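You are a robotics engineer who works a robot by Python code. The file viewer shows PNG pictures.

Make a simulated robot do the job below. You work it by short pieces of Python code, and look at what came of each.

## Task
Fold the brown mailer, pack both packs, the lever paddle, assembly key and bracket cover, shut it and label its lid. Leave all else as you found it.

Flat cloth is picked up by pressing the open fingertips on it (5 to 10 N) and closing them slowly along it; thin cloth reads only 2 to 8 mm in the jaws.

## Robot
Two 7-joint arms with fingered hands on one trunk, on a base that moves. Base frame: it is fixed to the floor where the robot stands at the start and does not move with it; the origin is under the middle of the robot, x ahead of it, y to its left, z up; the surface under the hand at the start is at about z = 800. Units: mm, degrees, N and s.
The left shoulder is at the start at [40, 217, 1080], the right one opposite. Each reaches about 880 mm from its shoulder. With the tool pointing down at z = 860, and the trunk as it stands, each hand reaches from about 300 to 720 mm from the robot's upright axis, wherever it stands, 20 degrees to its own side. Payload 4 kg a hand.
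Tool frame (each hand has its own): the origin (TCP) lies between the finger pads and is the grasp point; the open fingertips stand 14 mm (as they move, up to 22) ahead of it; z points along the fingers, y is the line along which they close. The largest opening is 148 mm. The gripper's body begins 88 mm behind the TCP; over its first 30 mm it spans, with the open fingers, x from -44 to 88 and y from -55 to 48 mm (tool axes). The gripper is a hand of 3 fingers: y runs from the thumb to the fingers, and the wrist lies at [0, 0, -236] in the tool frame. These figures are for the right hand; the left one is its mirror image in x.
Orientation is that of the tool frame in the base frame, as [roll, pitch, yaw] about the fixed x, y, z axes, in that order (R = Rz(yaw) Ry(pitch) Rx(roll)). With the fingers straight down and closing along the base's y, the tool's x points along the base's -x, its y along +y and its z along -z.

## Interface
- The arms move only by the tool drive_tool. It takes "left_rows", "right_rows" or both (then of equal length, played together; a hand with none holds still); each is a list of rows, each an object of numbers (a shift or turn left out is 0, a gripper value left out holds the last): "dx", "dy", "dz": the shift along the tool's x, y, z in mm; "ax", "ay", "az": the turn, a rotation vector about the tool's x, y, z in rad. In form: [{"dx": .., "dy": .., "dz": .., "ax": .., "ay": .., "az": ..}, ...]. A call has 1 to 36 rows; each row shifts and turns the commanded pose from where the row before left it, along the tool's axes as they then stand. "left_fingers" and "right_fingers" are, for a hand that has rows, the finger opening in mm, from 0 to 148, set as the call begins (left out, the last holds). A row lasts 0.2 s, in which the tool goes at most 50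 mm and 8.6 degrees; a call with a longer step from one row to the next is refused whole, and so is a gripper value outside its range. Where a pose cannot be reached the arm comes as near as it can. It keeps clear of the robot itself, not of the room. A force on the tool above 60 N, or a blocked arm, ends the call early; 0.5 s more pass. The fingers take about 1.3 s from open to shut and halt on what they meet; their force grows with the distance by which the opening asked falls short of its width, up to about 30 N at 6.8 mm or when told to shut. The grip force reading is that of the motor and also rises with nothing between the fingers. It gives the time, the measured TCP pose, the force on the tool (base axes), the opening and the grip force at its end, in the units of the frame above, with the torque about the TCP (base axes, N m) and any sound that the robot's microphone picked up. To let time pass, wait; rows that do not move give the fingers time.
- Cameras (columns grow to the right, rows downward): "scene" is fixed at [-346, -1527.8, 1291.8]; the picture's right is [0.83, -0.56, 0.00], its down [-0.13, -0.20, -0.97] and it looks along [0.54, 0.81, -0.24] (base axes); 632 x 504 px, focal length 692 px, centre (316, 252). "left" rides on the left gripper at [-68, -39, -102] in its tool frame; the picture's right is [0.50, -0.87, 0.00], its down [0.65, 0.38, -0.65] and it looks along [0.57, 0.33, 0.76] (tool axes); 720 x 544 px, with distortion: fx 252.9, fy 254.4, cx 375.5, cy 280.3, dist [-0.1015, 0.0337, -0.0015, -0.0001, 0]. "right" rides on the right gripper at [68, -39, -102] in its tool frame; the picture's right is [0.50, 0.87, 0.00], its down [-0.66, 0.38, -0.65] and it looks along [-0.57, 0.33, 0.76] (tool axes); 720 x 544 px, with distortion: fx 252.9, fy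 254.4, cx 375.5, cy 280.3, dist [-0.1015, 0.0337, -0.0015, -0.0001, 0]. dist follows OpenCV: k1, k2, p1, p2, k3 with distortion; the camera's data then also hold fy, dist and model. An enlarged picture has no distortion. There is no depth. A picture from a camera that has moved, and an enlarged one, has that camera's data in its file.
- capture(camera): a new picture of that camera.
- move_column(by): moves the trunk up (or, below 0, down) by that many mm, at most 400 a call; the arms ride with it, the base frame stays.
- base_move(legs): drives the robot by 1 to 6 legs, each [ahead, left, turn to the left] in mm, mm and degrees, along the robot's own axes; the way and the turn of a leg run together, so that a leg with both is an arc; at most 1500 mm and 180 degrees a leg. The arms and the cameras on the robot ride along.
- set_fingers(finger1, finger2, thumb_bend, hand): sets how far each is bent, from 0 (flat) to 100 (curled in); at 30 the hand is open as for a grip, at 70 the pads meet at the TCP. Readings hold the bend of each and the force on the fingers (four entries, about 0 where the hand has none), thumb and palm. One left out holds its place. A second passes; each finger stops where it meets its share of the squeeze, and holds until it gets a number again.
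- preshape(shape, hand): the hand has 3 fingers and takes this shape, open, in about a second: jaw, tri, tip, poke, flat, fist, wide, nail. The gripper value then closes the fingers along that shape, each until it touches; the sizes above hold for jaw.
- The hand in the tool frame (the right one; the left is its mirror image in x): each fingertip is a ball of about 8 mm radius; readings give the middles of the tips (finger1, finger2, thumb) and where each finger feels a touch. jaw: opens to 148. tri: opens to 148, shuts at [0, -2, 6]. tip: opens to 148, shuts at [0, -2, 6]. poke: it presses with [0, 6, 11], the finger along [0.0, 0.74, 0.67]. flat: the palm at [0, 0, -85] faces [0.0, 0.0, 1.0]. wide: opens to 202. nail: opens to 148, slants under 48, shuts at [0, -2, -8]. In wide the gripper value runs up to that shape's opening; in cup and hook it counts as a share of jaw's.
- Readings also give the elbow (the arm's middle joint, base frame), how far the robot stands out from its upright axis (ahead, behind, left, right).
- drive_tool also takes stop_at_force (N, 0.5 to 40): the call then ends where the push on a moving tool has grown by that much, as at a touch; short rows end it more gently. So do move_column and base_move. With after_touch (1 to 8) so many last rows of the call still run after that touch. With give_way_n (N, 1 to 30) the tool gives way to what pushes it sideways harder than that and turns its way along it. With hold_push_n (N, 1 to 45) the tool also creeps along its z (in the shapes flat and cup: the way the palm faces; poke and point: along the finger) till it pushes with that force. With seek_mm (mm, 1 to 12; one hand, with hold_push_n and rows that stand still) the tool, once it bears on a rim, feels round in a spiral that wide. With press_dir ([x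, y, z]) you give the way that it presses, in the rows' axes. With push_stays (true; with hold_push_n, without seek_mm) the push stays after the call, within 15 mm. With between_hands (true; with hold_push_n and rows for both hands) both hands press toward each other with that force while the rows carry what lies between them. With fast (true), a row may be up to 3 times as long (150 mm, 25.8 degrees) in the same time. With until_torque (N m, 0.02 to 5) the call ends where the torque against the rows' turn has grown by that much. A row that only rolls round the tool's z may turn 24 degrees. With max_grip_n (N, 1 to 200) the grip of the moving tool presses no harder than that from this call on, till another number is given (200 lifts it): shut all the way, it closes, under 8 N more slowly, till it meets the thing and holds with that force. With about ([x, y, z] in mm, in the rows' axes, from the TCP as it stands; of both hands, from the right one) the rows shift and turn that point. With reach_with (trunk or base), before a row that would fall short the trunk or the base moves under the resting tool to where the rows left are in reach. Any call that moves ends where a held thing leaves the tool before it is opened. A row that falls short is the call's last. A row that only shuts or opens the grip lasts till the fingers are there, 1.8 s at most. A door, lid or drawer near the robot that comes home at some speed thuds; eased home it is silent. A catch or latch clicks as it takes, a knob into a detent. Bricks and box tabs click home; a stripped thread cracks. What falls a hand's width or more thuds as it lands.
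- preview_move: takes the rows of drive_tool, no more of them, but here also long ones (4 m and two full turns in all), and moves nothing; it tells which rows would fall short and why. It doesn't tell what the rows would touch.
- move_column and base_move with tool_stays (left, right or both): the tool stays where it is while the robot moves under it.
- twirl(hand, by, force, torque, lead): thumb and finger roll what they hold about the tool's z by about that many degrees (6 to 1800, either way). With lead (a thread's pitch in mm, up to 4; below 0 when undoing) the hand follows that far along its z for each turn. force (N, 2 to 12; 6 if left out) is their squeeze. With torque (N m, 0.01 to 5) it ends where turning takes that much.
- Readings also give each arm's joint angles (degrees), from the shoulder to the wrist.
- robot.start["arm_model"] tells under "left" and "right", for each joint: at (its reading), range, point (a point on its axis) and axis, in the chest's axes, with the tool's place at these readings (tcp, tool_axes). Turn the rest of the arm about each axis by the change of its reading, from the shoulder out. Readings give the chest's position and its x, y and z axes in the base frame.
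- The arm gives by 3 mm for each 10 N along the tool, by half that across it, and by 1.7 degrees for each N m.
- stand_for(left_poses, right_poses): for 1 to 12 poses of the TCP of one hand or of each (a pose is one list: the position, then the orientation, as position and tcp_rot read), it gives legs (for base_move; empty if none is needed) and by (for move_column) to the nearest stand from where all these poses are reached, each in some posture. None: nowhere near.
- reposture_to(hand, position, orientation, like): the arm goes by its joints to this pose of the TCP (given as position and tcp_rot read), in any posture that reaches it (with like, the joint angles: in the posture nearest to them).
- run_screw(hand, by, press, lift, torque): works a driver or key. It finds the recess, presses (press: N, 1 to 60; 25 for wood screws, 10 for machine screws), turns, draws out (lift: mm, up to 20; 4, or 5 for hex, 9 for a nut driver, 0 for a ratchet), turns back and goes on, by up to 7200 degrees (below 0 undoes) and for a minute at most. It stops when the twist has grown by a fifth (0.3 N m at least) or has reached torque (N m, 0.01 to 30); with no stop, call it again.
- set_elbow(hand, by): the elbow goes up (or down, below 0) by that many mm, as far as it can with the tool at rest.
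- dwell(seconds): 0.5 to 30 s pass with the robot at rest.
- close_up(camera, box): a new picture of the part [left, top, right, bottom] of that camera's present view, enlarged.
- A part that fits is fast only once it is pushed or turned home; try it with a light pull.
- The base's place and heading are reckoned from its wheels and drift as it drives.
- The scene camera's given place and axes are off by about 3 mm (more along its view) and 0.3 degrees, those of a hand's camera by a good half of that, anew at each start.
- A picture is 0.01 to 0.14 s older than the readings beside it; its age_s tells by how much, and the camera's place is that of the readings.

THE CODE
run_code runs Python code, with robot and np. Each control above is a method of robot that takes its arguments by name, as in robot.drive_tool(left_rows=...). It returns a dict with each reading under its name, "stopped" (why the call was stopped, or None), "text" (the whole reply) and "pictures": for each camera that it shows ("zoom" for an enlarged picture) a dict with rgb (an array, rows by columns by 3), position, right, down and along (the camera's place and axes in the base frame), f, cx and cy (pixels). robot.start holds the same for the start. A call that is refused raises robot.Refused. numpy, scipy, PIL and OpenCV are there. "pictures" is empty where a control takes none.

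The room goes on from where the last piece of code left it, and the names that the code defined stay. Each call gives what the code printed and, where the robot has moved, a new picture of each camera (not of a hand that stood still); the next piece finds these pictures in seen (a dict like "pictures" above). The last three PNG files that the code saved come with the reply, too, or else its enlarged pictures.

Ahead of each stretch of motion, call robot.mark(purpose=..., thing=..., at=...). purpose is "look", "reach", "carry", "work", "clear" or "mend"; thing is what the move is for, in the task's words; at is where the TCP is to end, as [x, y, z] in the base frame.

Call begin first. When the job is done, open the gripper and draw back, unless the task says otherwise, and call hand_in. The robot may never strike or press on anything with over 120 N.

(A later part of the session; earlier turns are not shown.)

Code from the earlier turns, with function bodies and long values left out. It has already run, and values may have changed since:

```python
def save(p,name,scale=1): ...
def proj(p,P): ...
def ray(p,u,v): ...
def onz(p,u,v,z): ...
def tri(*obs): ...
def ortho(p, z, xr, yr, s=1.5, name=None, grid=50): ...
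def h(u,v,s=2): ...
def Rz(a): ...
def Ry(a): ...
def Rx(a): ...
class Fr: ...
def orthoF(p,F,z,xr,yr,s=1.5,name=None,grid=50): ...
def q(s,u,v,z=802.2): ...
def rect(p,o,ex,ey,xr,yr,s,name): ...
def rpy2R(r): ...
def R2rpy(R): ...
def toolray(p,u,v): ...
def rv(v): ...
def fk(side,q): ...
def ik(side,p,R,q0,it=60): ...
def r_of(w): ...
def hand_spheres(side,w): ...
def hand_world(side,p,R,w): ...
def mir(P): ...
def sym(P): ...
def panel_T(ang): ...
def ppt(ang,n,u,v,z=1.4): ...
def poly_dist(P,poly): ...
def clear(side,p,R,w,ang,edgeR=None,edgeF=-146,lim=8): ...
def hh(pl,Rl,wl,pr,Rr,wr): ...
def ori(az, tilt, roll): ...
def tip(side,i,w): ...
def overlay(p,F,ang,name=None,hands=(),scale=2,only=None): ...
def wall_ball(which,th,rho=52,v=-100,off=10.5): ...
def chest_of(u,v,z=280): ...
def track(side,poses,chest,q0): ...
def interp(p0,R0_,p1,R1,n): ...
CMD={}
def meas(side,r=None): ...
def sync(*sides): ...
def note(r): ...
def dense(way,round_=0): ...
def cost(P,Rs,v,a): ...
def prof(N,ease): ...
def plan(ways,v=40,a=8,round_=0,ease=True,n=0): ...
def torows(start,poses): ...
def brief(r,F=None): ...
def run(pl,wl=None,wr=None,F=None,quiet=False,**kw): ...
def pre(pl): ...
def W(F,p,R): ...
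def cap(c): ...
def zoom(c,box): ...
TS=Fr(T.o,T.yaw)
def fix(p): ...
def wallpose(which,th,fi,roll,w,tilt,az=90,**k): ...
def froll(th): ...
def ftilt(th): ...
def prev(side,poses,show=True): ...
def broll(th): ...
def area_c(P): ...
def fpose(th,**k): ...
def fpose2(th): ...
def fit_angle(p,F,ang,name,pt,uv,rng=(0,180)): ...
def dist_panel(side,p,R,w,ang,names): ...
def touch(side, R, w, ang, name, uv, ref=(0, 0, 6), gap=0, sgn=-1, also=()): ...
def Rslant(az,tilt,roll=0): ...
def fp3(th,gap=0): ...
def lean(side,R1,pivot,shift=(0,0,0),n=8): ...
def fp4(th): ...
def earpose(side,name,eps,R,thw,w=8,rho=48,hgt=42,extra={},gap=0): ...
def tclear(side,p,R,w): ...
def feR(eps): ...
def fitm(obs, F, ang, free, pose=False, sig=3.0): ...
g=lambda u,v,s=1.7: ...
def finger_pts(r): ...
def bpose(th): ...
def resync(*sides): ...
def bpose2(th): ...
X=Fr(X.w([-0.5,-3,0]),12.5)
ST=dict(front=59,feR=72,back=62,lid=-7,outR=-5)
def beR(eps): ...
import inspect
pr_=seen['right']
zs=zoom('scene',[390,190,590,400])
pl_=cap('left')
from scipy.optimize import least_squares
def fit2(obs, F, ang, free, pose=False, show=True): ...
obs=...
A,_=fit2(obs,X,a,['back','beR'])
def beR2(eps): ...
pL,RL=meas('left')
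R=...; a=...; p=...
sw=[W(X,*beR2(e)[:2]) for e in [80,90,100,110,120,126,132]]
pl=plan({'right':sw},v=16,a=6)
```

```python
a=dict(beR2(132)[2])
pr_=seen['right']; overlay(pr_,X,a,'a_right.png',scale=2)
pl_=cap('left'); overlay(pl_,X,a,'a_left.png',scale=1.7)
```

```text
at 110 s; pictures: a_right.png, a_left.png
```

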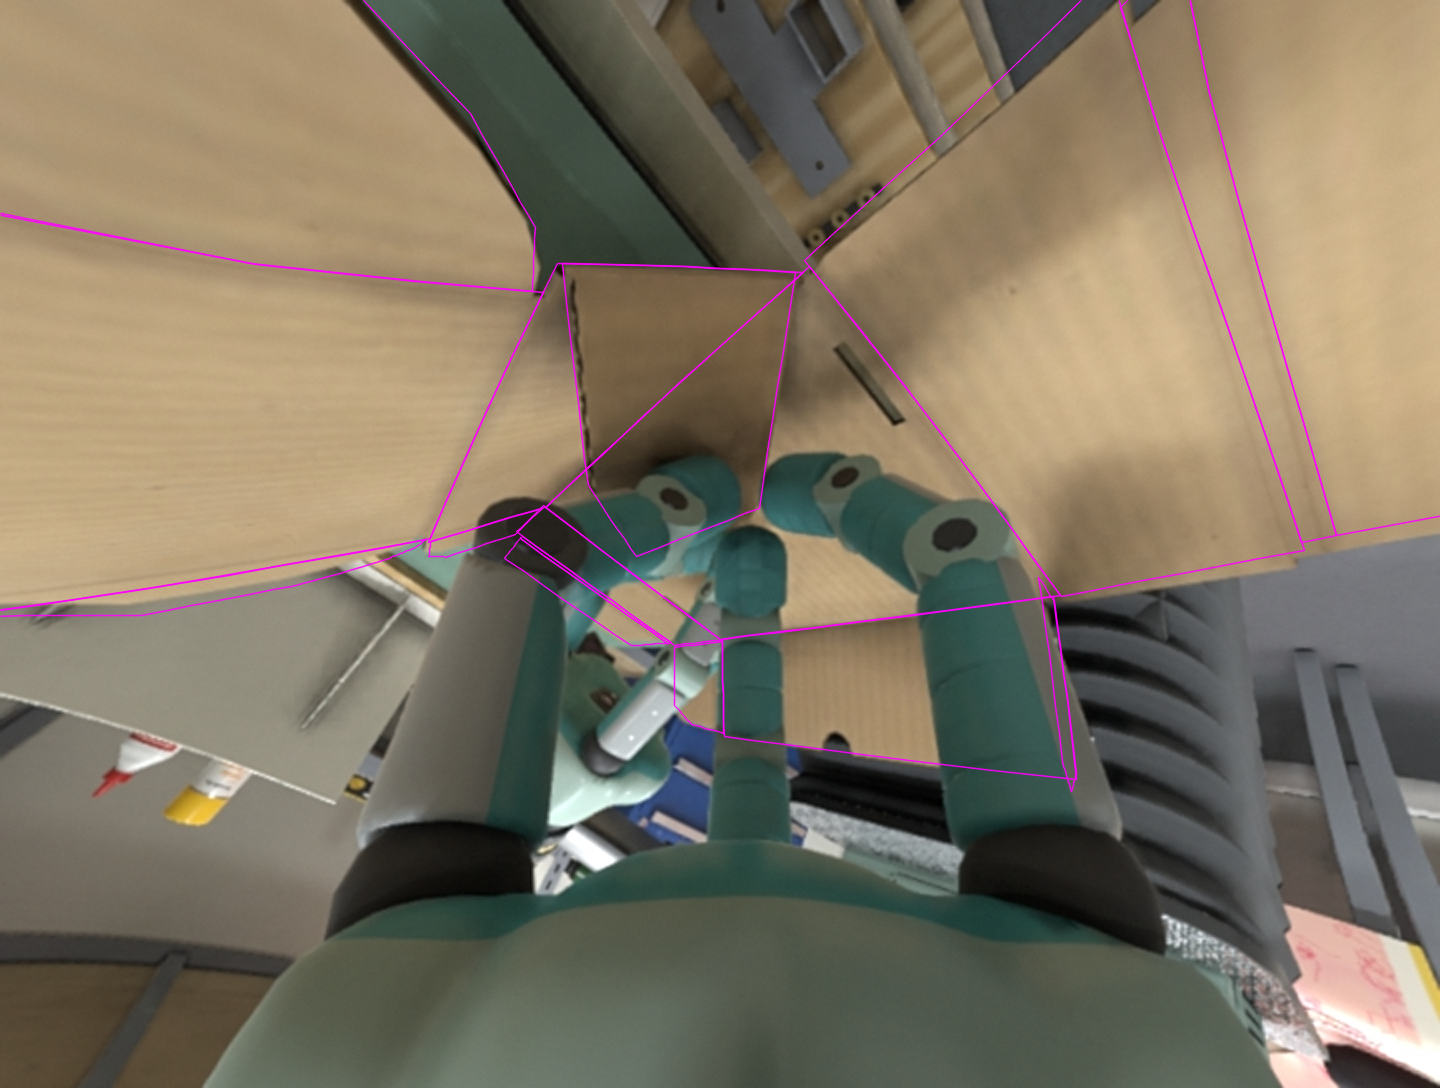

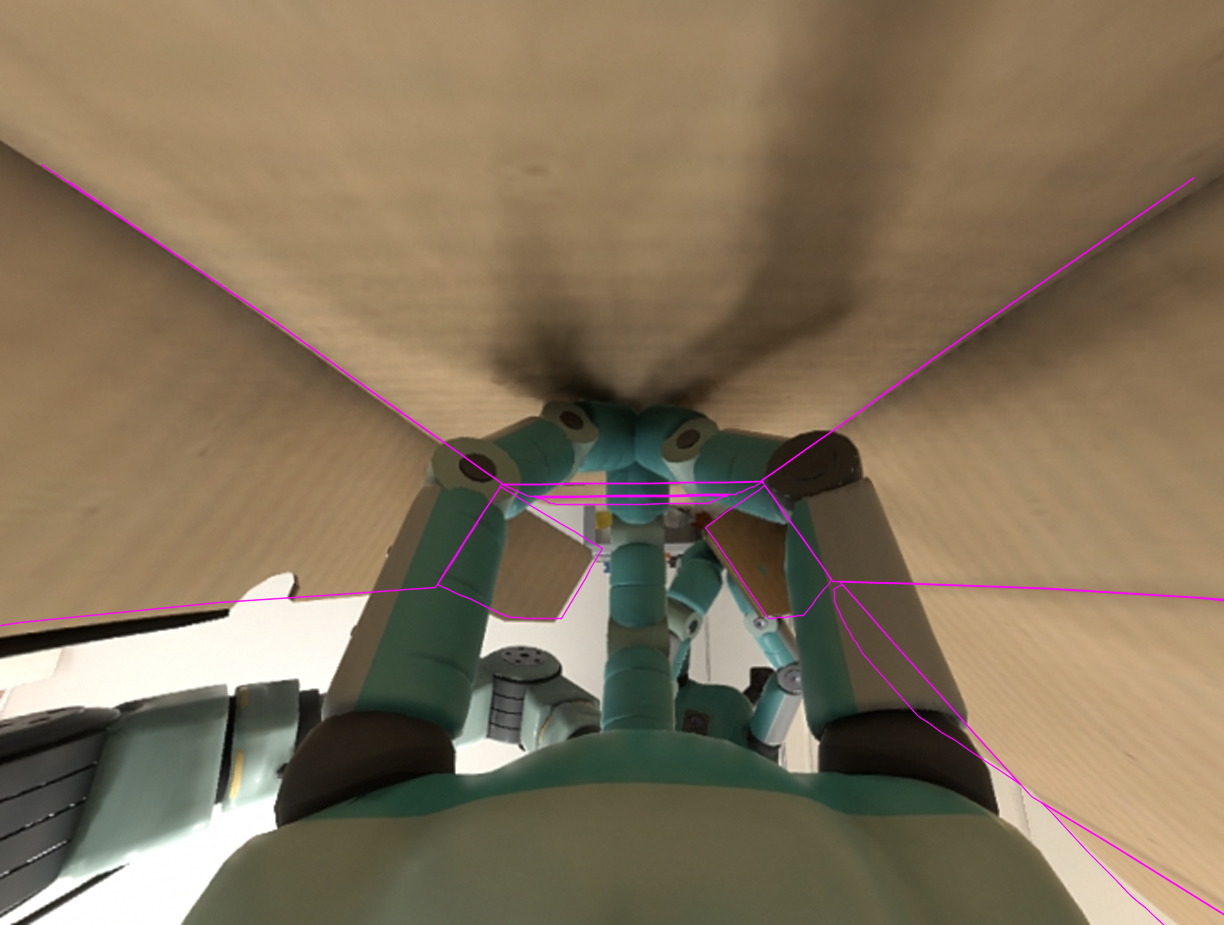

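```python
ST.update(back=58,beR=72)
print(TS.l(X.o), X.yaw)
oT=TS.l(X.o)+np.array([24,60,0]); X2=Fr(TS.w(oT),X.yaw)
print(oT, X2.o, X.l(X2.o))
for az,tilt in [(60,50),(70,55),(80,55)]:
  for roll in [0,15,30,45,60,75,90,105,120]:
    R=Rslant(az,tilt,roll); out=[]
    for th in [59,75,90]:
        a=dict(ST,front=th)
        p,R_,a_=(lambda o:o if isinstance(o,tuple) else (o,R,a))(touch('right',R,8,a,'front',(-74-48,-85)))
        out.append((np.round(p).tolist(),dist_panel('right',p,R,8,a,['front'])[2],tclear('right',X2.w(p),X2.R@R,8)))
    print(az,tilt,roll,out)
```

```text
[ -41.89 -213.99    0.  ] 12.5
[ -17.89 -153.99    0.  ] [ 549.21 -532.02  800.  ] [29.64 57.42  0.  ]
60 50 0 [([-143.0, -89.0, 21.0], 'f2m', (8.2, 'thd')), ([-122.0, -89.0, 43.0], 'f2m', None), ([-101.0, -89.0, 53.0], 'f2m', None)]
60 50 15 [([-139.0, -89.0, 24.0], 'f2m', (4.9, 'thd')), ([-117.0, -89.0, 44.0], 'f2m', None), ([-98.0, -89.0, 53.0], 'f2d', None)]
60 50 30 [([-132.0, -89.0, 28.0], 'f2m', (7.8, 'thd')), ([-113.0, -89.0, 45.0], 'f2m', None), ([-95.0, -89.0, 53.0], 'f2d', None)]
60 50 45 [([-126.0, -89.0, 31.0], 'f2m', None), ([-109.0, -89.0, 46.0], 'f2d', None), ([-92.0, -89.0, 53.0], 'f2d', None)]
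60 50 60 [([-122.0, -89.0, 34.0], 'f2m', None), ([-106.0, -89.0, 47.0], 'thm', None), ([-93.0, -89.0, 53.0], 'thm', None)]
60 50 75 [([-122.0, -89.0, 34.0], 'thm', None), ([-110.0, -89.0, 46.0], 'thm', None), ([-97.0, -89.0, 53.0], 'thm', None)]
60 50 90 [([-128.0, -89.0, 30.0], 'thm', None), ([-117.0, -89.0, 44.0], 'thm', None), ([-102.0, -89.0, 53.0], 'thm', None)]
60 50 105 [([-136.0, -89.0, 26.0], 'thm', (7.9, 'f1d')), ([-123.0, -89.0, 42.0], 'thm', None), ([-103.0, -89.0, 53.0], 'thm', None)]
60 50 120 [([-143.0, -89.0, 21.0], 'thm', (8.2, 'f1d')), ([-122.0, -89.0, 43.0], 'thm', None), ([-101.0, -89.0, 53.0], 'thm', None)]
70 55 0 [([-148.0, -90.0, 18.0], 'f2p', None), ([-126.0, -90.0, 41.0], 'f2m', None), ([-103.0, -90.0, 53.0], 'f2m', None)]
70 55 15 [([-142.0, -90.0, 21.0], 'f2m', (4.3, 'thd')), ([-119.0, -90.0, 43.0], 'f2m', None), ([-98.0, -90.0, 53.0], 'f2m', None)]
70 55 30 [([-133.0, -90.0, 27.0], 'f2m', (6.7, 'thd')), ([-113.0, -90.0, 44.0], 'f2m', None), ([-95.0, -90.0, 53.0], 'f2d', None)]
70 55 45 [([-125.0, -90.0, 31.0], 'f2m', None), ([-108.0, -90.0, 46.0], 'f2d', None), ([-93.0, -90.0, 53.0], 'thm', None)]
70 55 60 [([-120.0, -90.0, 34.0], 'f2m', None), ([-109.0, -90.0, 46.0], 'thm', None), ([-98.0, -90.0, 53.0], 'thm', None)]
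70 55 75 [([-125.0, -90.0, 31.0], 'thm', None), ([-116.0, -90.0, 44.0], 'thm', None), ([-103.0, -90.0, 53.0], 'thm', None)]
70 55 90 [([-132.0, -90.0, 27.0], 'thm', (9.0, 'f1d')), ([-121.0, -90.0, 42.0], 'thm', None), ([-106.0, -90.0, 53.0], 'thm', None)]
70 55 105 [([-140.0, -90.0, 22.0], 'thm', (8.0, 'f1d')), ([-127.0, -90.0, 41.0], 'thm', None), ([-108.0, -90.0, 53.0], 'thm', None)]
70 55 120 [([-148.0, -90.0, 18.0], 'thp', None), ([-126.0, -90.0, 41.0], 'thm', None), ([-103.0, -90.0, 53.0], 'thm', None)]
80 55 0 [([-154.0, -90.0, 13.0], 'f2p', None), ([-131.0, -90.0, 39.0], 'f2m', None), ([-105.0, -90.0, 53.0], 'f2m', None)]
80 55 15 [([-148.0, -90.0, 17.0], 'f2p', (5.2, 'thm')), ([-121.0, -90.0, 42.0], 'f2m', None), ([-99.0, -90.0, 53.0], 'f2m', None)]
80 55 30 [([-135.0, -90.0, 25.0], 'f2m', (4.9, 'thd')), ([-113.0, -90.0, 44.0], 'f2m', None), ([-94.0, -90.0, 53.0], 'f2d', None)]
80 55 45 [([-126.0, -90.0, 30.0], 'f2m', None), ([-108.0, -90.0, 46.0], 'thm', None), ([-97.0, -90.0, 53.0], 'thm', None)]
80 55 60 [([-123.0, -90.0, 32.0], 'thm', None), ([-115.0, -90.0, 44.0], 'thm', None), ([-104.0, -90.0, 53.0], 'thm', None)]
80 55 75 [([-130.0, -90.0, 27.0], 'thm', None), ([-122.0, -90.0, 42.0], 'thm', None), ([-109.0, -90.0, 53.0], 'thm', None)]
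80 55 90 [([-139.0, -90.0, 22.0], 'thm', (10.0, 'f1d')), ([-130.0, -90.0, 40.0], 'thm', None), ([-114.0, -90.0, 53.0], 'thm', None)]
80 55 105 [([-149.0, -90.0, 16.0], 'thp', (8.7, 'thd')), ([-137.0, -90.0, 38.0], 'thm', None), ([-113.0, -90.0, 53.0], 'thm', None)]
80 55 120 [([-154.0, -90.0, 13.0], 'thp', None), ([-131.0, -90.0, 39.0], 'thm', None), ([-105.0, -90.0, 53.0], 'thm', None)]
at 110 s; pictures: none, as the robot has not moved
```

```python
sync('right')
Rp=Rslant(64,46,56)
def fwp(th,gap=0):
    a=dict(ST,front=th); o=touch('right',Rp,8,a,'front',(-74-48,-82),gap=gap)
    return (o[0] if isinstance(o,tuple) else o),Rp,a
p0,R0_=CMD['right']
d=X2.o-X.o
def mid(f,p): return X.w(np.array(p,float))+f*d
wayR=[(mid(.2,[12,-112,88]),X.R@Rslant(78,31,104)),(mid(.5,[-55,-120,118]),X.R@Rslant(72,38,84)),(mid(.8,[-135,-112,100]),X.R@Rslant(66,44,62)),(mid(1,[-142,-95,58]),X.R@Rp),W(X2,fwp(59,8)[0],Rp)]
pl0,Rl0=CMD['left']
pl=plan({'right':wayR,'left':[(pl0+d,Rl0)]},v=26,a=7,round_=25)
N=len(pl['right']); print(N)
for (pr,Rr),(pll,Rll) in zip(pl['right'],pl['left']):
    G=Fr(X.o+(pll-pl0),X.yaw)
    print(np.round(G.l(pr)), np.round(np.linalg.norm(pll-pl0)), clear('right',G.l(pr),G.R.T@Rr,8,ST,edgeR=-130,lim=12))
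pre(pl)
```

```text
15
[ 35. -94.  64.] 2.0 {'beR': (0.5, 'f1m')}
[  24. -102.   76.] 6.0 {}
[   9. -109.   89.] 11.0 {}
[  -7. -111.   97.] 15.0 {}
[ -24. -113.  105.] 20.0 {}
[ -41. -115.  112.] 25.0 {}
[ -59. -116.  116.] 30.0 {}
[ -78. -114.  112.] 35.0 {}
[ -97. -113.  108.] 40.0 {}
[-116. -111.  104.] 44.0 {}
[-132. -107.   96.] 49.0 {}
[-137.  -98.   76.] 54.0 {'front': (11.3, 'thd')}
[-137.  -90.   55.] 59.0 {'front': (9.4, 'thm'), 'feR': (10.1, 'thm')}
[-134.  -87.   37.] 63.0 {'front': (10.0, 'f2d')}
[-131.  -86.   28.] 65.0 {'front': (7.6, 'f2m'), 'table': (11.2, 'thd')}
15 rows; preview: right hand would fall short: row 11, 12, 13 (row 11: joint 4 at its end (1 is at the shoulder); short by 12.0 mm and 4.0 degrees; the last pose is in reach with the trunk moved by -150.0 mm; with reach_with the robot looks for a place from which the rows are in reach)
left fingertips at the last pose, as now bent (base frame): [[541.0, -533.0, 799.0], [548.0, -539.0, 805.0], [551.0, -529.0, 800.0]]
right fingertips at the last pose, as now bent (base frame): [[431.0, -640.0, 820.0], [444.0, -632.0, 832.0], [450.0, -646.0, 818.0]]
at 110 s; pictures: scene
```

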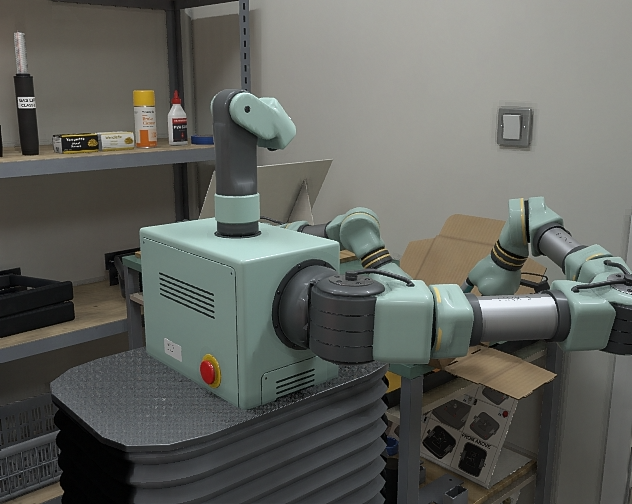

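```python
oT=np.array([-2,-154,0.]); X2=Fr(TS.w(oT),X.yaw); d=X2.o-X.o
Rp=Rslant(74,48,52)
wayR=[(mid(.25,[12,-112,88]),X.R@Rslant(80,31,104)),(mid(.55,[-55,-120,116]),X.R@Rslant(78,38,84)),(mid(.88,[-135,-112,96]),X.R@Rslant(76,46,60)),(mid(1,[-140,-95,56]),X.R@Rp),W(X2,fwp(59,8)[0],Rp)]
pl=plan({'right':wayR,'left':[(pl0+d,Rl0)]},v=26,a=7,round_=25)
N=len(pl['right']); print(N)
for (pr,Rr),(pll,Rll) in zip(pl['right'],pl['left']):
    G=Fr(X.o+(pll-pl0),X.yaw)
    print(np.round(G.l(pr)), np.round(np.linalg.norm(pll-pl0)), clear('right',G.l(pr),G.R.T@Rr,8,ST,edgeR=-130,lim=12))
pre(pl)
```

```text
14
[ 35. -94.  65.] 2.0 {'beR': (0.9, 'f1m')}
[  24. -101.   79.] 7.0 {}
[   8. -106.   91.] 13.0 {}
[ -11. -109.  100.] 19.0 {}
[ -30. -111.  108.] 24.0 {}
[ -49. -112.  113.] 30.0 {}
[ -69. -111.  111.] 36.0 {}
[ -88. -109.  106.] 42.0 {}
[-108. -107.  101.] 48.0 {}
[-124. -104.   95.] 53.0 {}
[-132.  -97.   75.] 59.0 {'front': (6.5, 'thd'), 'feR': (8.9, 'thd')}
[-134.  -90.   54.] 65.0 {'front': (4.0, 'thm'), 'feR': (4.3, 'thm')}
[-133.  -87.   36.] 70.0 {'front': (9.5, 'f2m'), 'feR': (10.3, 'thm')}
[-133.  -86.   27.] 72.0 {'front': (7.8, 'f2m'), 'table': (9.5, 'thd')}
14 rows; preview: every row is in reach
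left fingertips at the last pose, as now bent (base frame): [[556.0, -531.0, 799.0], [563.0, -537.0, 804.0], [566.0, -527.0, 799.0]]
right fingertips at the last pose, as now bent (base frame): [[445.0, -640.0, 819.0], [458.0, -630.0, 831.0], [465.0, -643.0, 817.0]]
at 110 s; pictures: scene
```

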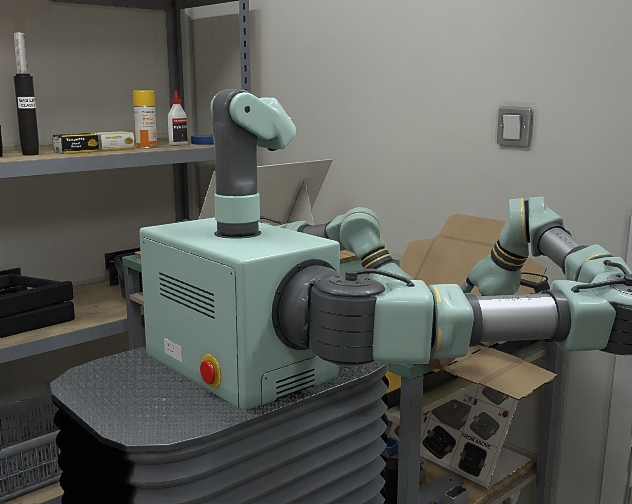

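```python
wayR=[(mid(.3,[12,-112,88]),X.R@Rslant(80,31,104)),(mid(.65,[-55,-120,116]),X.R@Rslant(78,38,84)),(mid(1,[-138,-108,98]),X.R@Rslant(77,46,60))]
pl=plan({'right':wayR,'left':[(pl0+d,Rl0)]},v=20,a=7,round_=25); pre(pl)
robot.mark(purpose='work', thing='draw the mailer blank back onto the table', at=[float(x) for x in (pl0+d+[0,0,13])])
r=run(pl,F=X2)
a=dict(ST)
pr_=seen['right'] if False else r['pictures'].get('right') or cap('right'); overlay(pr_,X2,a,'a_right.png',scale=2)
pl_=cap('left'); overlay(pl_,X2,a,'a_left.png',scale=1.7)
zs=zoom('scene',[370,180,570,400]); overlay(fix(zs),X2,a,'a_scene.png',scale=1.5)
```

```text
11 rows; preview: every row is in reach
left fingertips at the last pose, as now bent (base frame): [[556.0, -530.0, 799.0], [563.0, -536.0, 805.0], [566.0, -527.0, 800.0]]
right fingertips at the last pose, as now bent (base frame): [[445.0, -664.0, 889.0], [455.0, -652.0, 902.0], [466.0, -665.0, 889.0]]
t 113.2 stopped: None
  left pos [ 562.  -530.9  814.2] box [-3.09 -0.14 14.2 ] err [-0.89 -2.1  10.12] 0.8 F [-2.8, -4.7, 21.9] T [-0.12, 0.0, -0.02] w 6.0 g 14.1 ff [0.1, 0.0, 0.0, 0.0, 33.7, 0.0]
  right pos [ 455.3 -664.9  897.5] box [-136.26 -107.87   97.5 ] err [ 1.67  0.5  -0.5 ] 0.4 F [-0.2, 0.8, -0.2] T [-0.01, 0.0, 0.04] w 8.4 g 0.0 ff [0.1, 0.0, 0.1, 0.1, 0.0, 0.0]
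  | left_touch: [-, -, [-1.7, -1.8, 6.6]]
  | left joints allow a turn about the tool's z of: [250.0, -130.0]
  | right joints allow a turn about the tool's z of: [70.0, -270.0]
at 113 s; pictures: scene, right, left, a_right.png, a_left.png, a_scene.png
```

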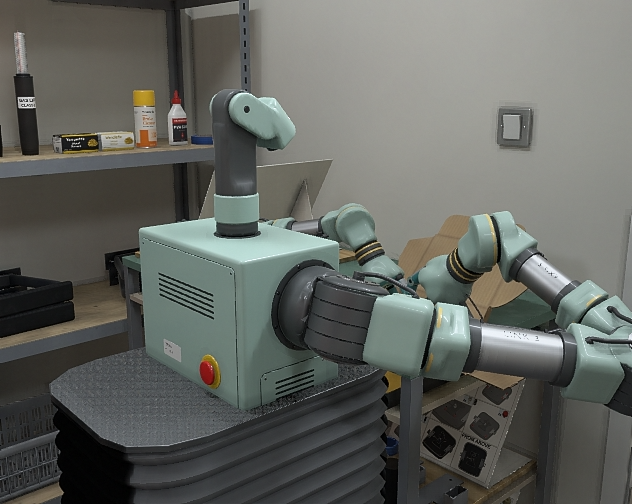

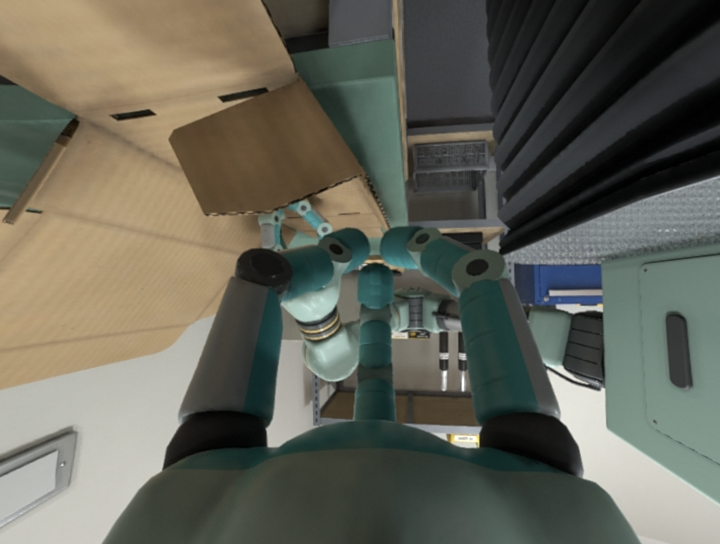

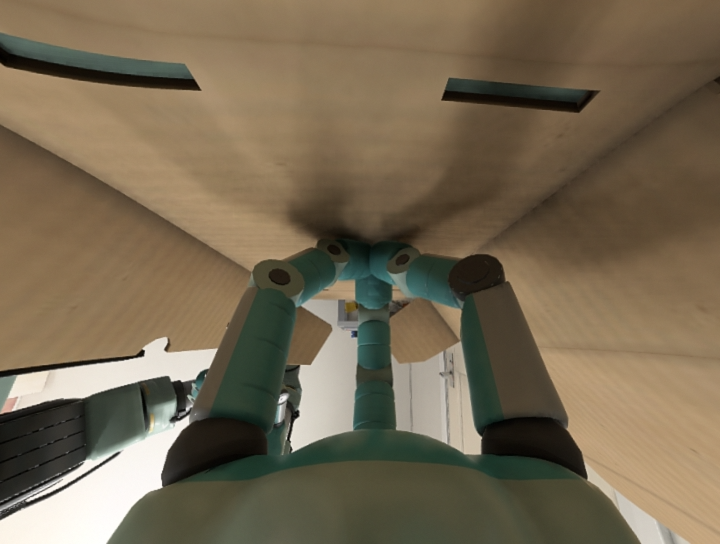

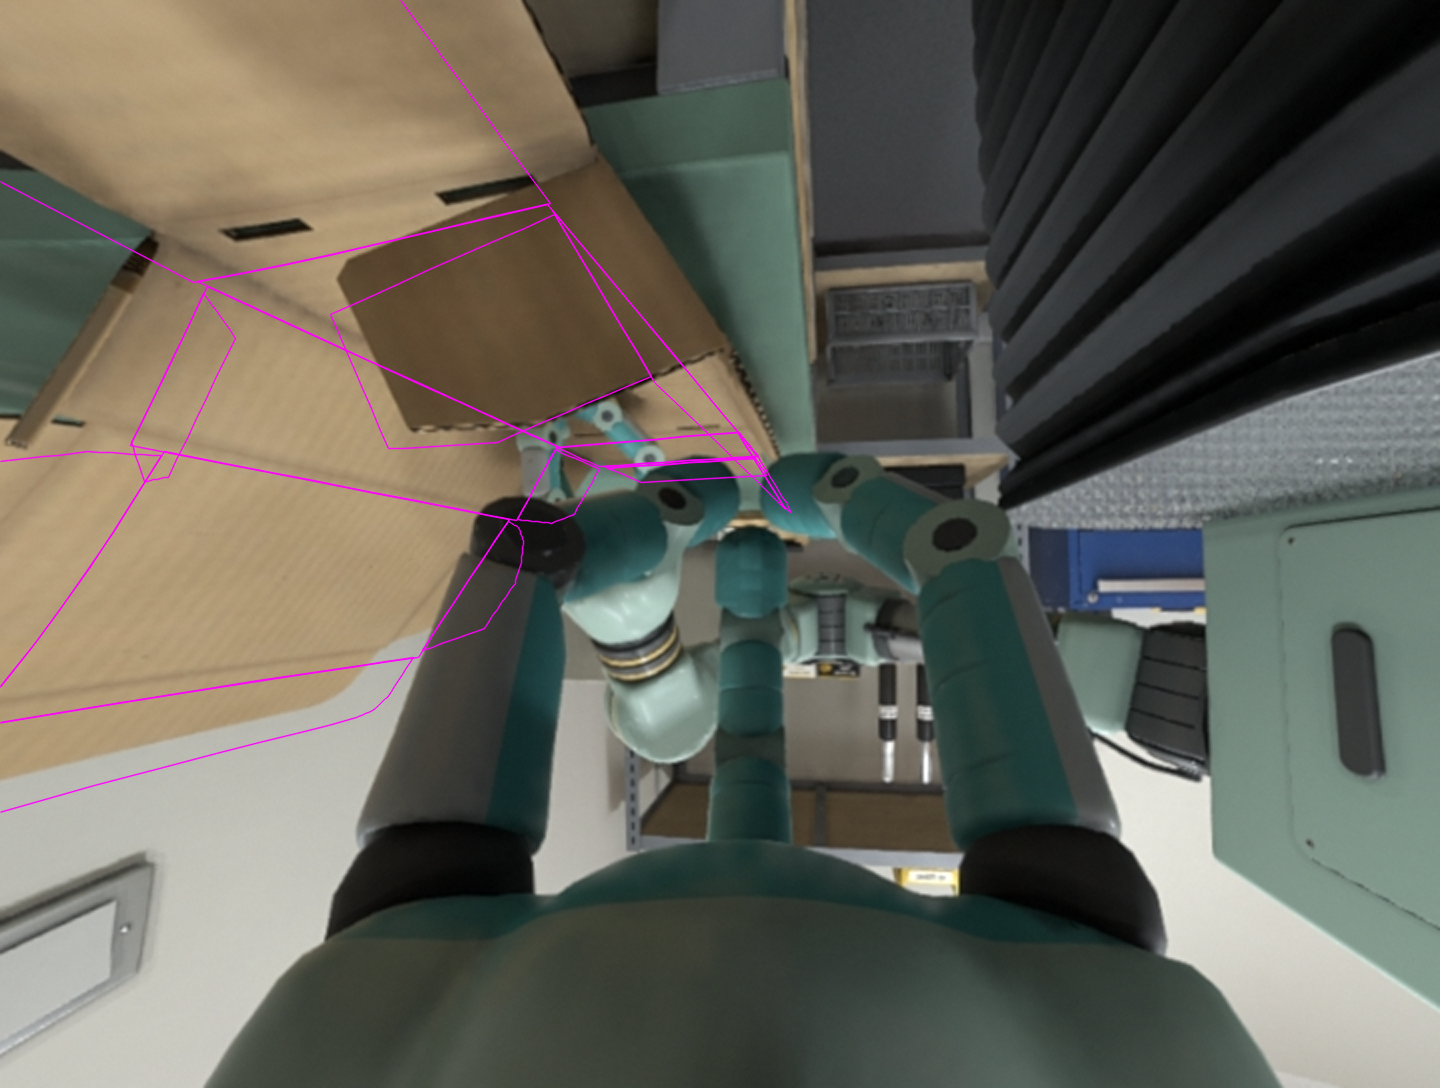

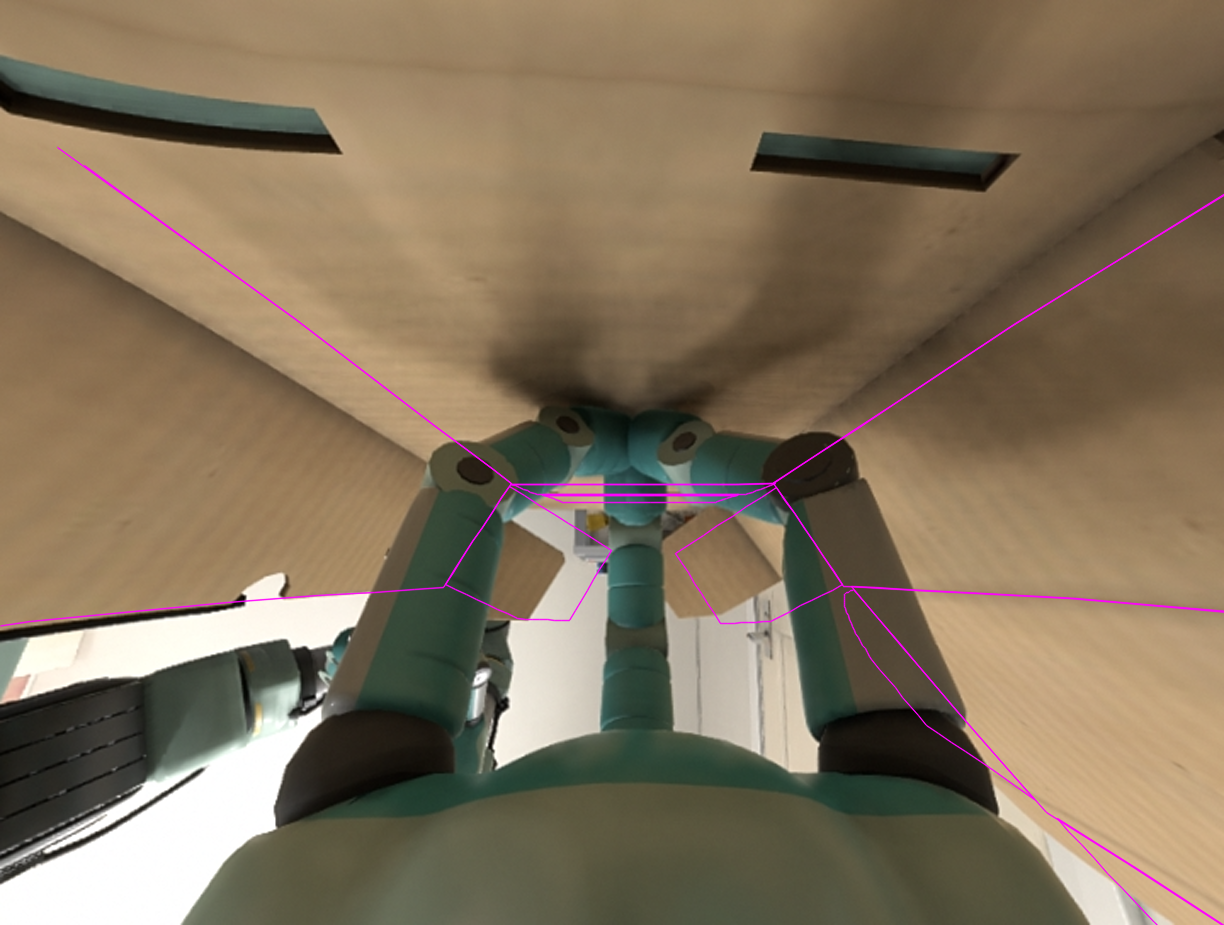

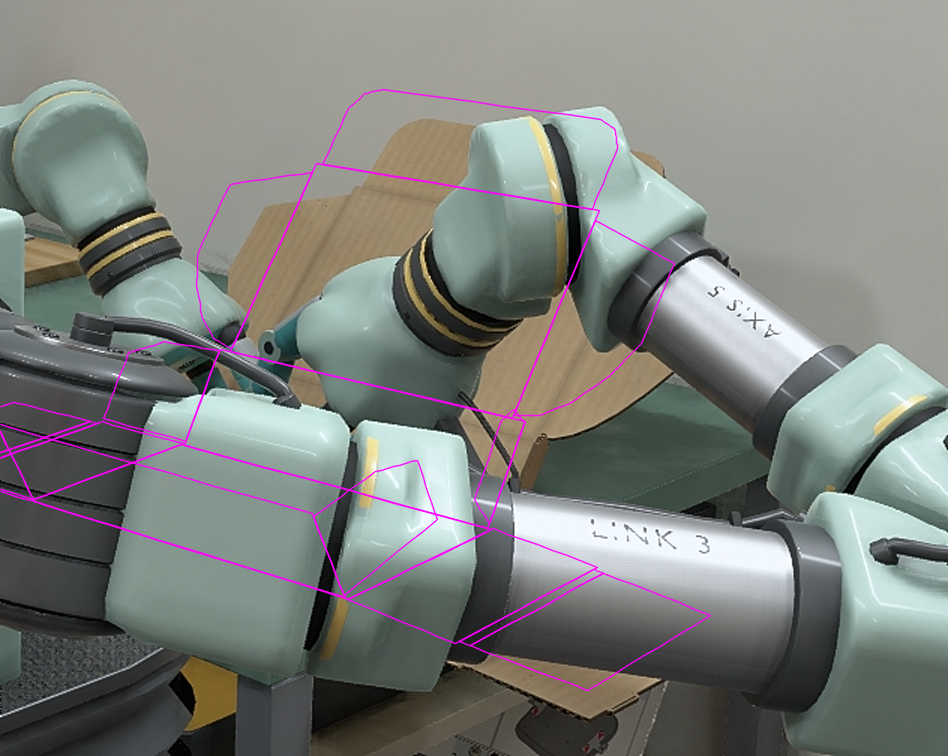

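```python
obs=[(pl_,'floor',(-24,109.5,2.8),g(328,131)),(pl_,'floor',(24,109.5,2.8),g(757,151)),(pl_,'floor',(54,109.5,2.8),g(1002,172)),
(pr_,'floor',(54,-109.5,2.8),h(226,236)),(pr_,'floor',(24,-109.5,2.8),h(307,223)),(pr_,'floor',(-24,-109.5,2.8),h(442,198)),
(pr_,'floor',(-74,-114),h(597,157)),(pr_,'floor',(74,-114),h(157,235)),(pr_,'front',(-141,-112.5),h(730,348)),(pr_,'feR',(-123,-182),h(412,431)),
(pr_,'back',(142,-112.5),h(15,442)),(pl_,'beR',(125,-182),g(682,617)),(pl_,'beR',(141,-112.5),g(781,579))]
A,G=fit2(obs[:10],X2,ST,['front','feR'],pose=True)
print(TS.l(G.o),G.yaw)
overlay(pr_,G,A,'a_right.png',scale=2);overlay(pl_,G,A,'a_left.png',scale=1.7);overlay(fix(zs),G,A,'a_scene.png',scale=1.5)
```

```text
{'front': 60.8, 'feR': 77.6} [-20.9 -22.2  -3.1] res [ -0.4  -7.7   2.2  -5.7  -1.9  -4.8  -3.6  -6.4  -3.   -5.9  -0.8  -6.2   1.3 -11.5  -8.7 -11.8  -0.8  -0.6   1.5  -3.7]
[ -20.63 -178.13    0.  ] 9.439110402380091
at 113 s; pictures: a_right.png, a_left.png, a_scene.png
```

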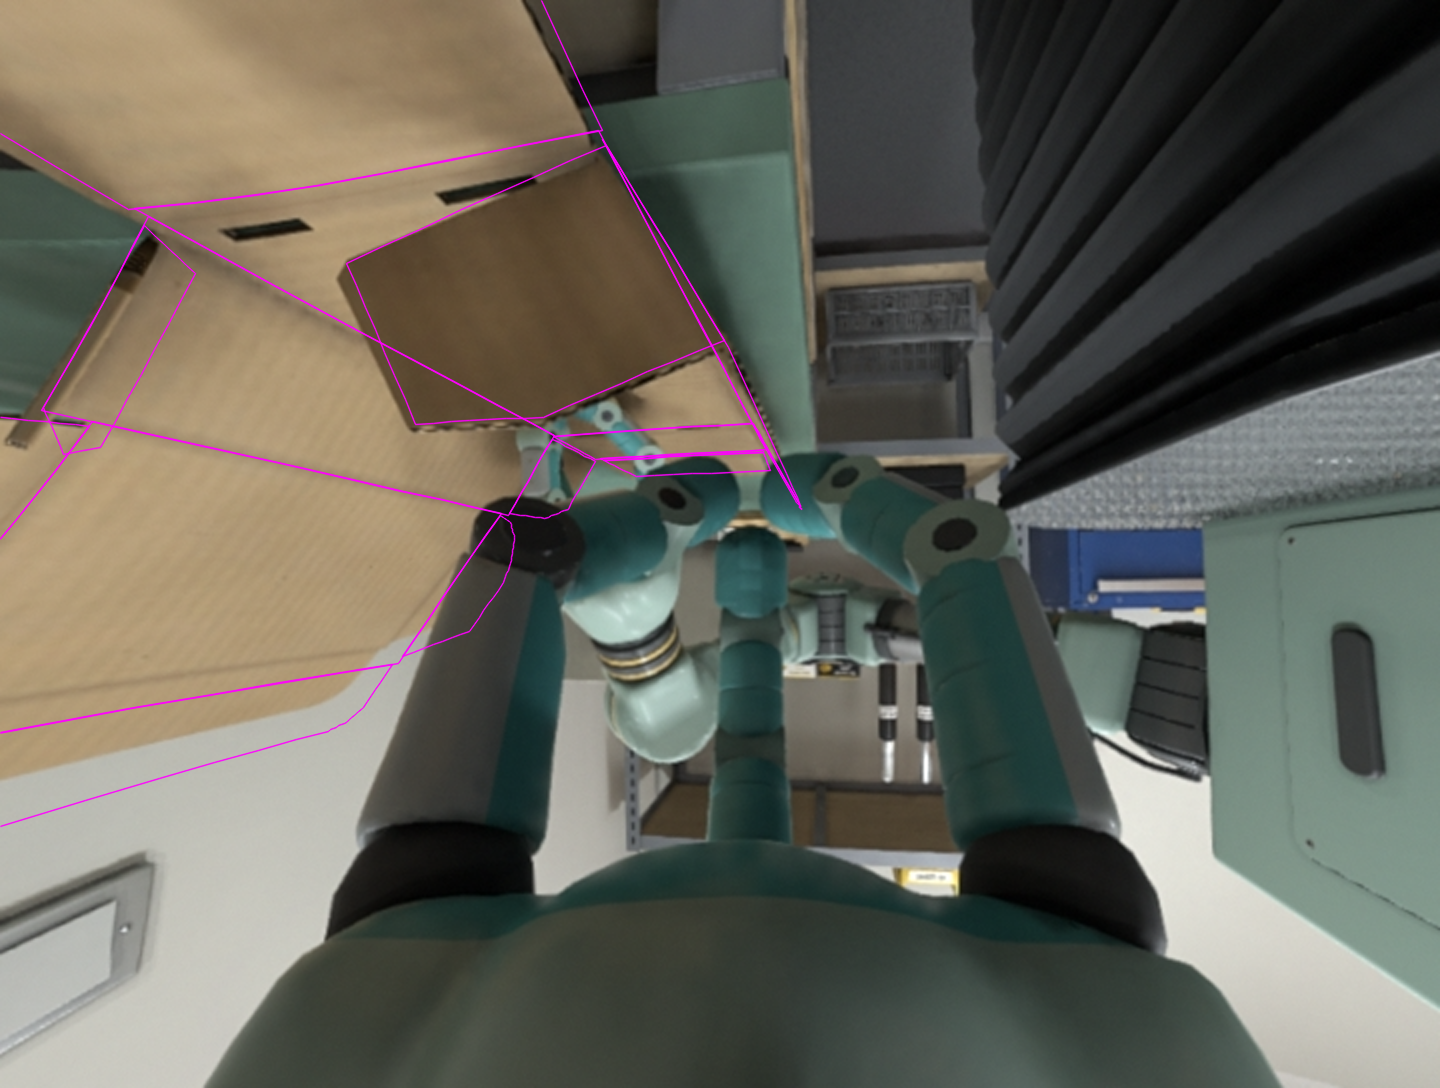

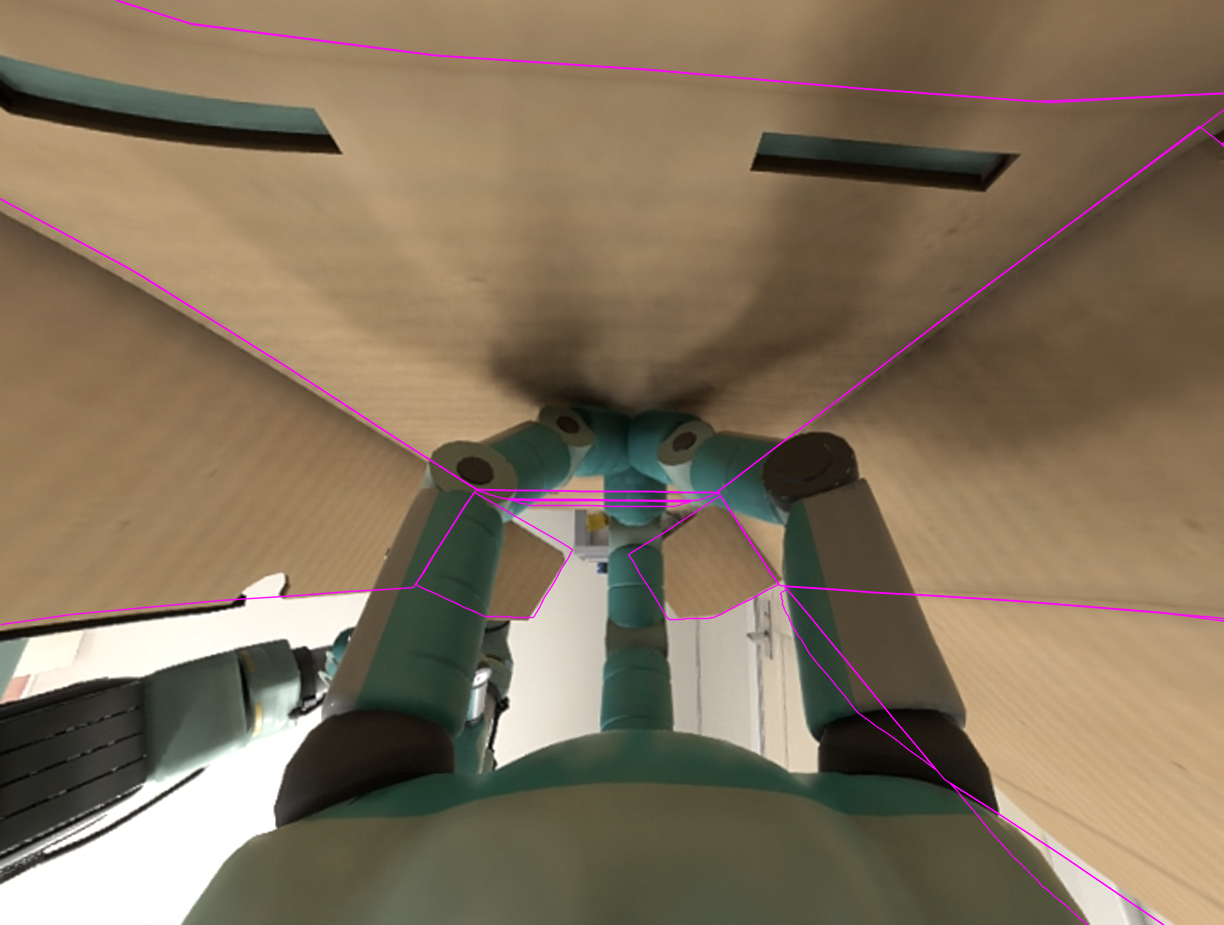

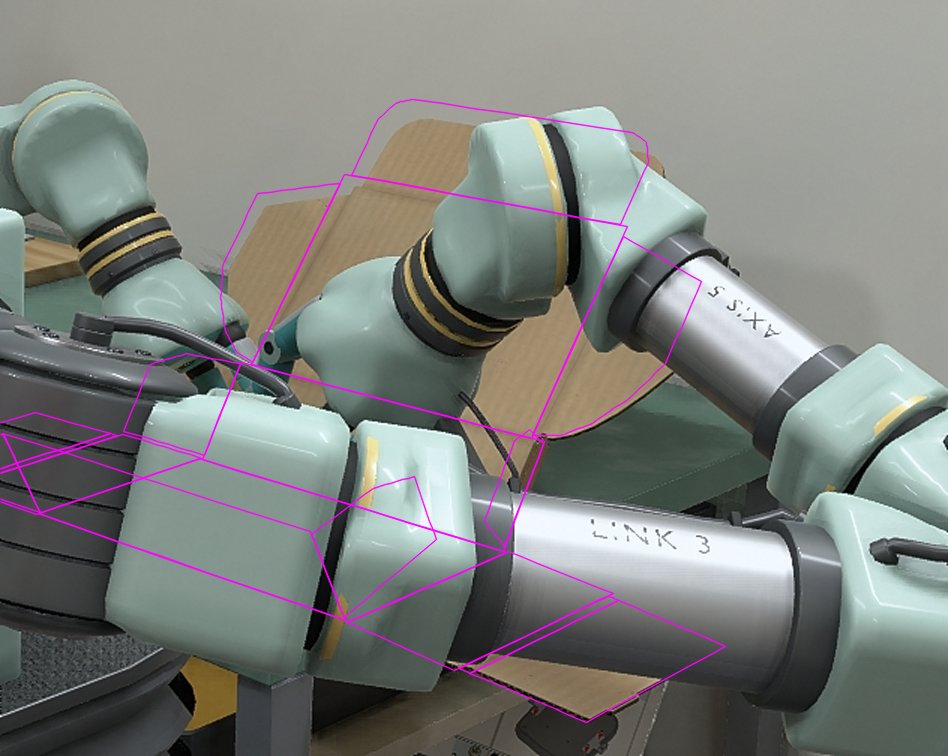

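```python
def fit3(obs,F,ang,free,pose=True,z=True,show=True):
    def mk(x):
        A=dict(ang)
        for i,n in enumerate(free): A[n]=x[i]
        d=list(x[len(free):])+[0]*4
        G=Fr(F.w(np.array([d[0],d[1],d[3]])),F.yaw+d[2]) if pose else F
        return A,G
    def res(x):
        A,G=mk(x); o=[]
        for p,n,uv,px in obs:
            o+=list(np.ravel(proj(p,G.w(ppt(A,n,*uv))))-np.array(px))
        return np.array(o)
    x0=[ang.get(n,0) for n in free]+(([0,0,0]+([0] if z else [])) if pose else [])
    s=least_squares(res,x0,loss='soft_l1',f_scale=2)
    A,G=mk(s.x)
    if show: print({n:round(float(A[n]),1) for n in free}, np.round(s.x[len(free):],1), 'res',np.round(s.fun,1))
    return A,G
print(Fr(np.array([1.,2,803]),0).o)
obs2=obs[:10]+[(pr_,'beR',(125,-182),h(15,442)),(pl_,'beR',(125,-182),g(682,617)),(pl_,'back',(142,-112.5),g(781,579)),(pr_,'beR',(77,-182),h(135,268))]
A,G=fit3(obs2,G,dict(A,beR=60),['front','feR','back','beR'])
print(TS.l(G.o),G.yaw)
overlay(pr_,G,A,'a_right.png',scale=2);overlay(pl_,G,A,'a_left.png',scale=1.7)
```

```text
[  1.   2. 803.]
{'front': 59.6, 'feR': 74.7, 'back': 55.0, 'beR': 65.1} [-0.3  0.7  0.3  2.5] res [-9.7 -0.8  0.6 -0.3  1.3  0.3 -1.8 -1.1 -1.9 -0.7 -0.5 -1.2  1.  -6.3 -6.  -6.   1.5  3.2 -0.2  0.3  0.8  2.4 -2.6  2.6  2.1  4.2 -2.7  0. ]
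[ -20.96 -177.43    2.48] 9.707756140868113
at 113 s; pictures: a_right.png, a_left.png
```

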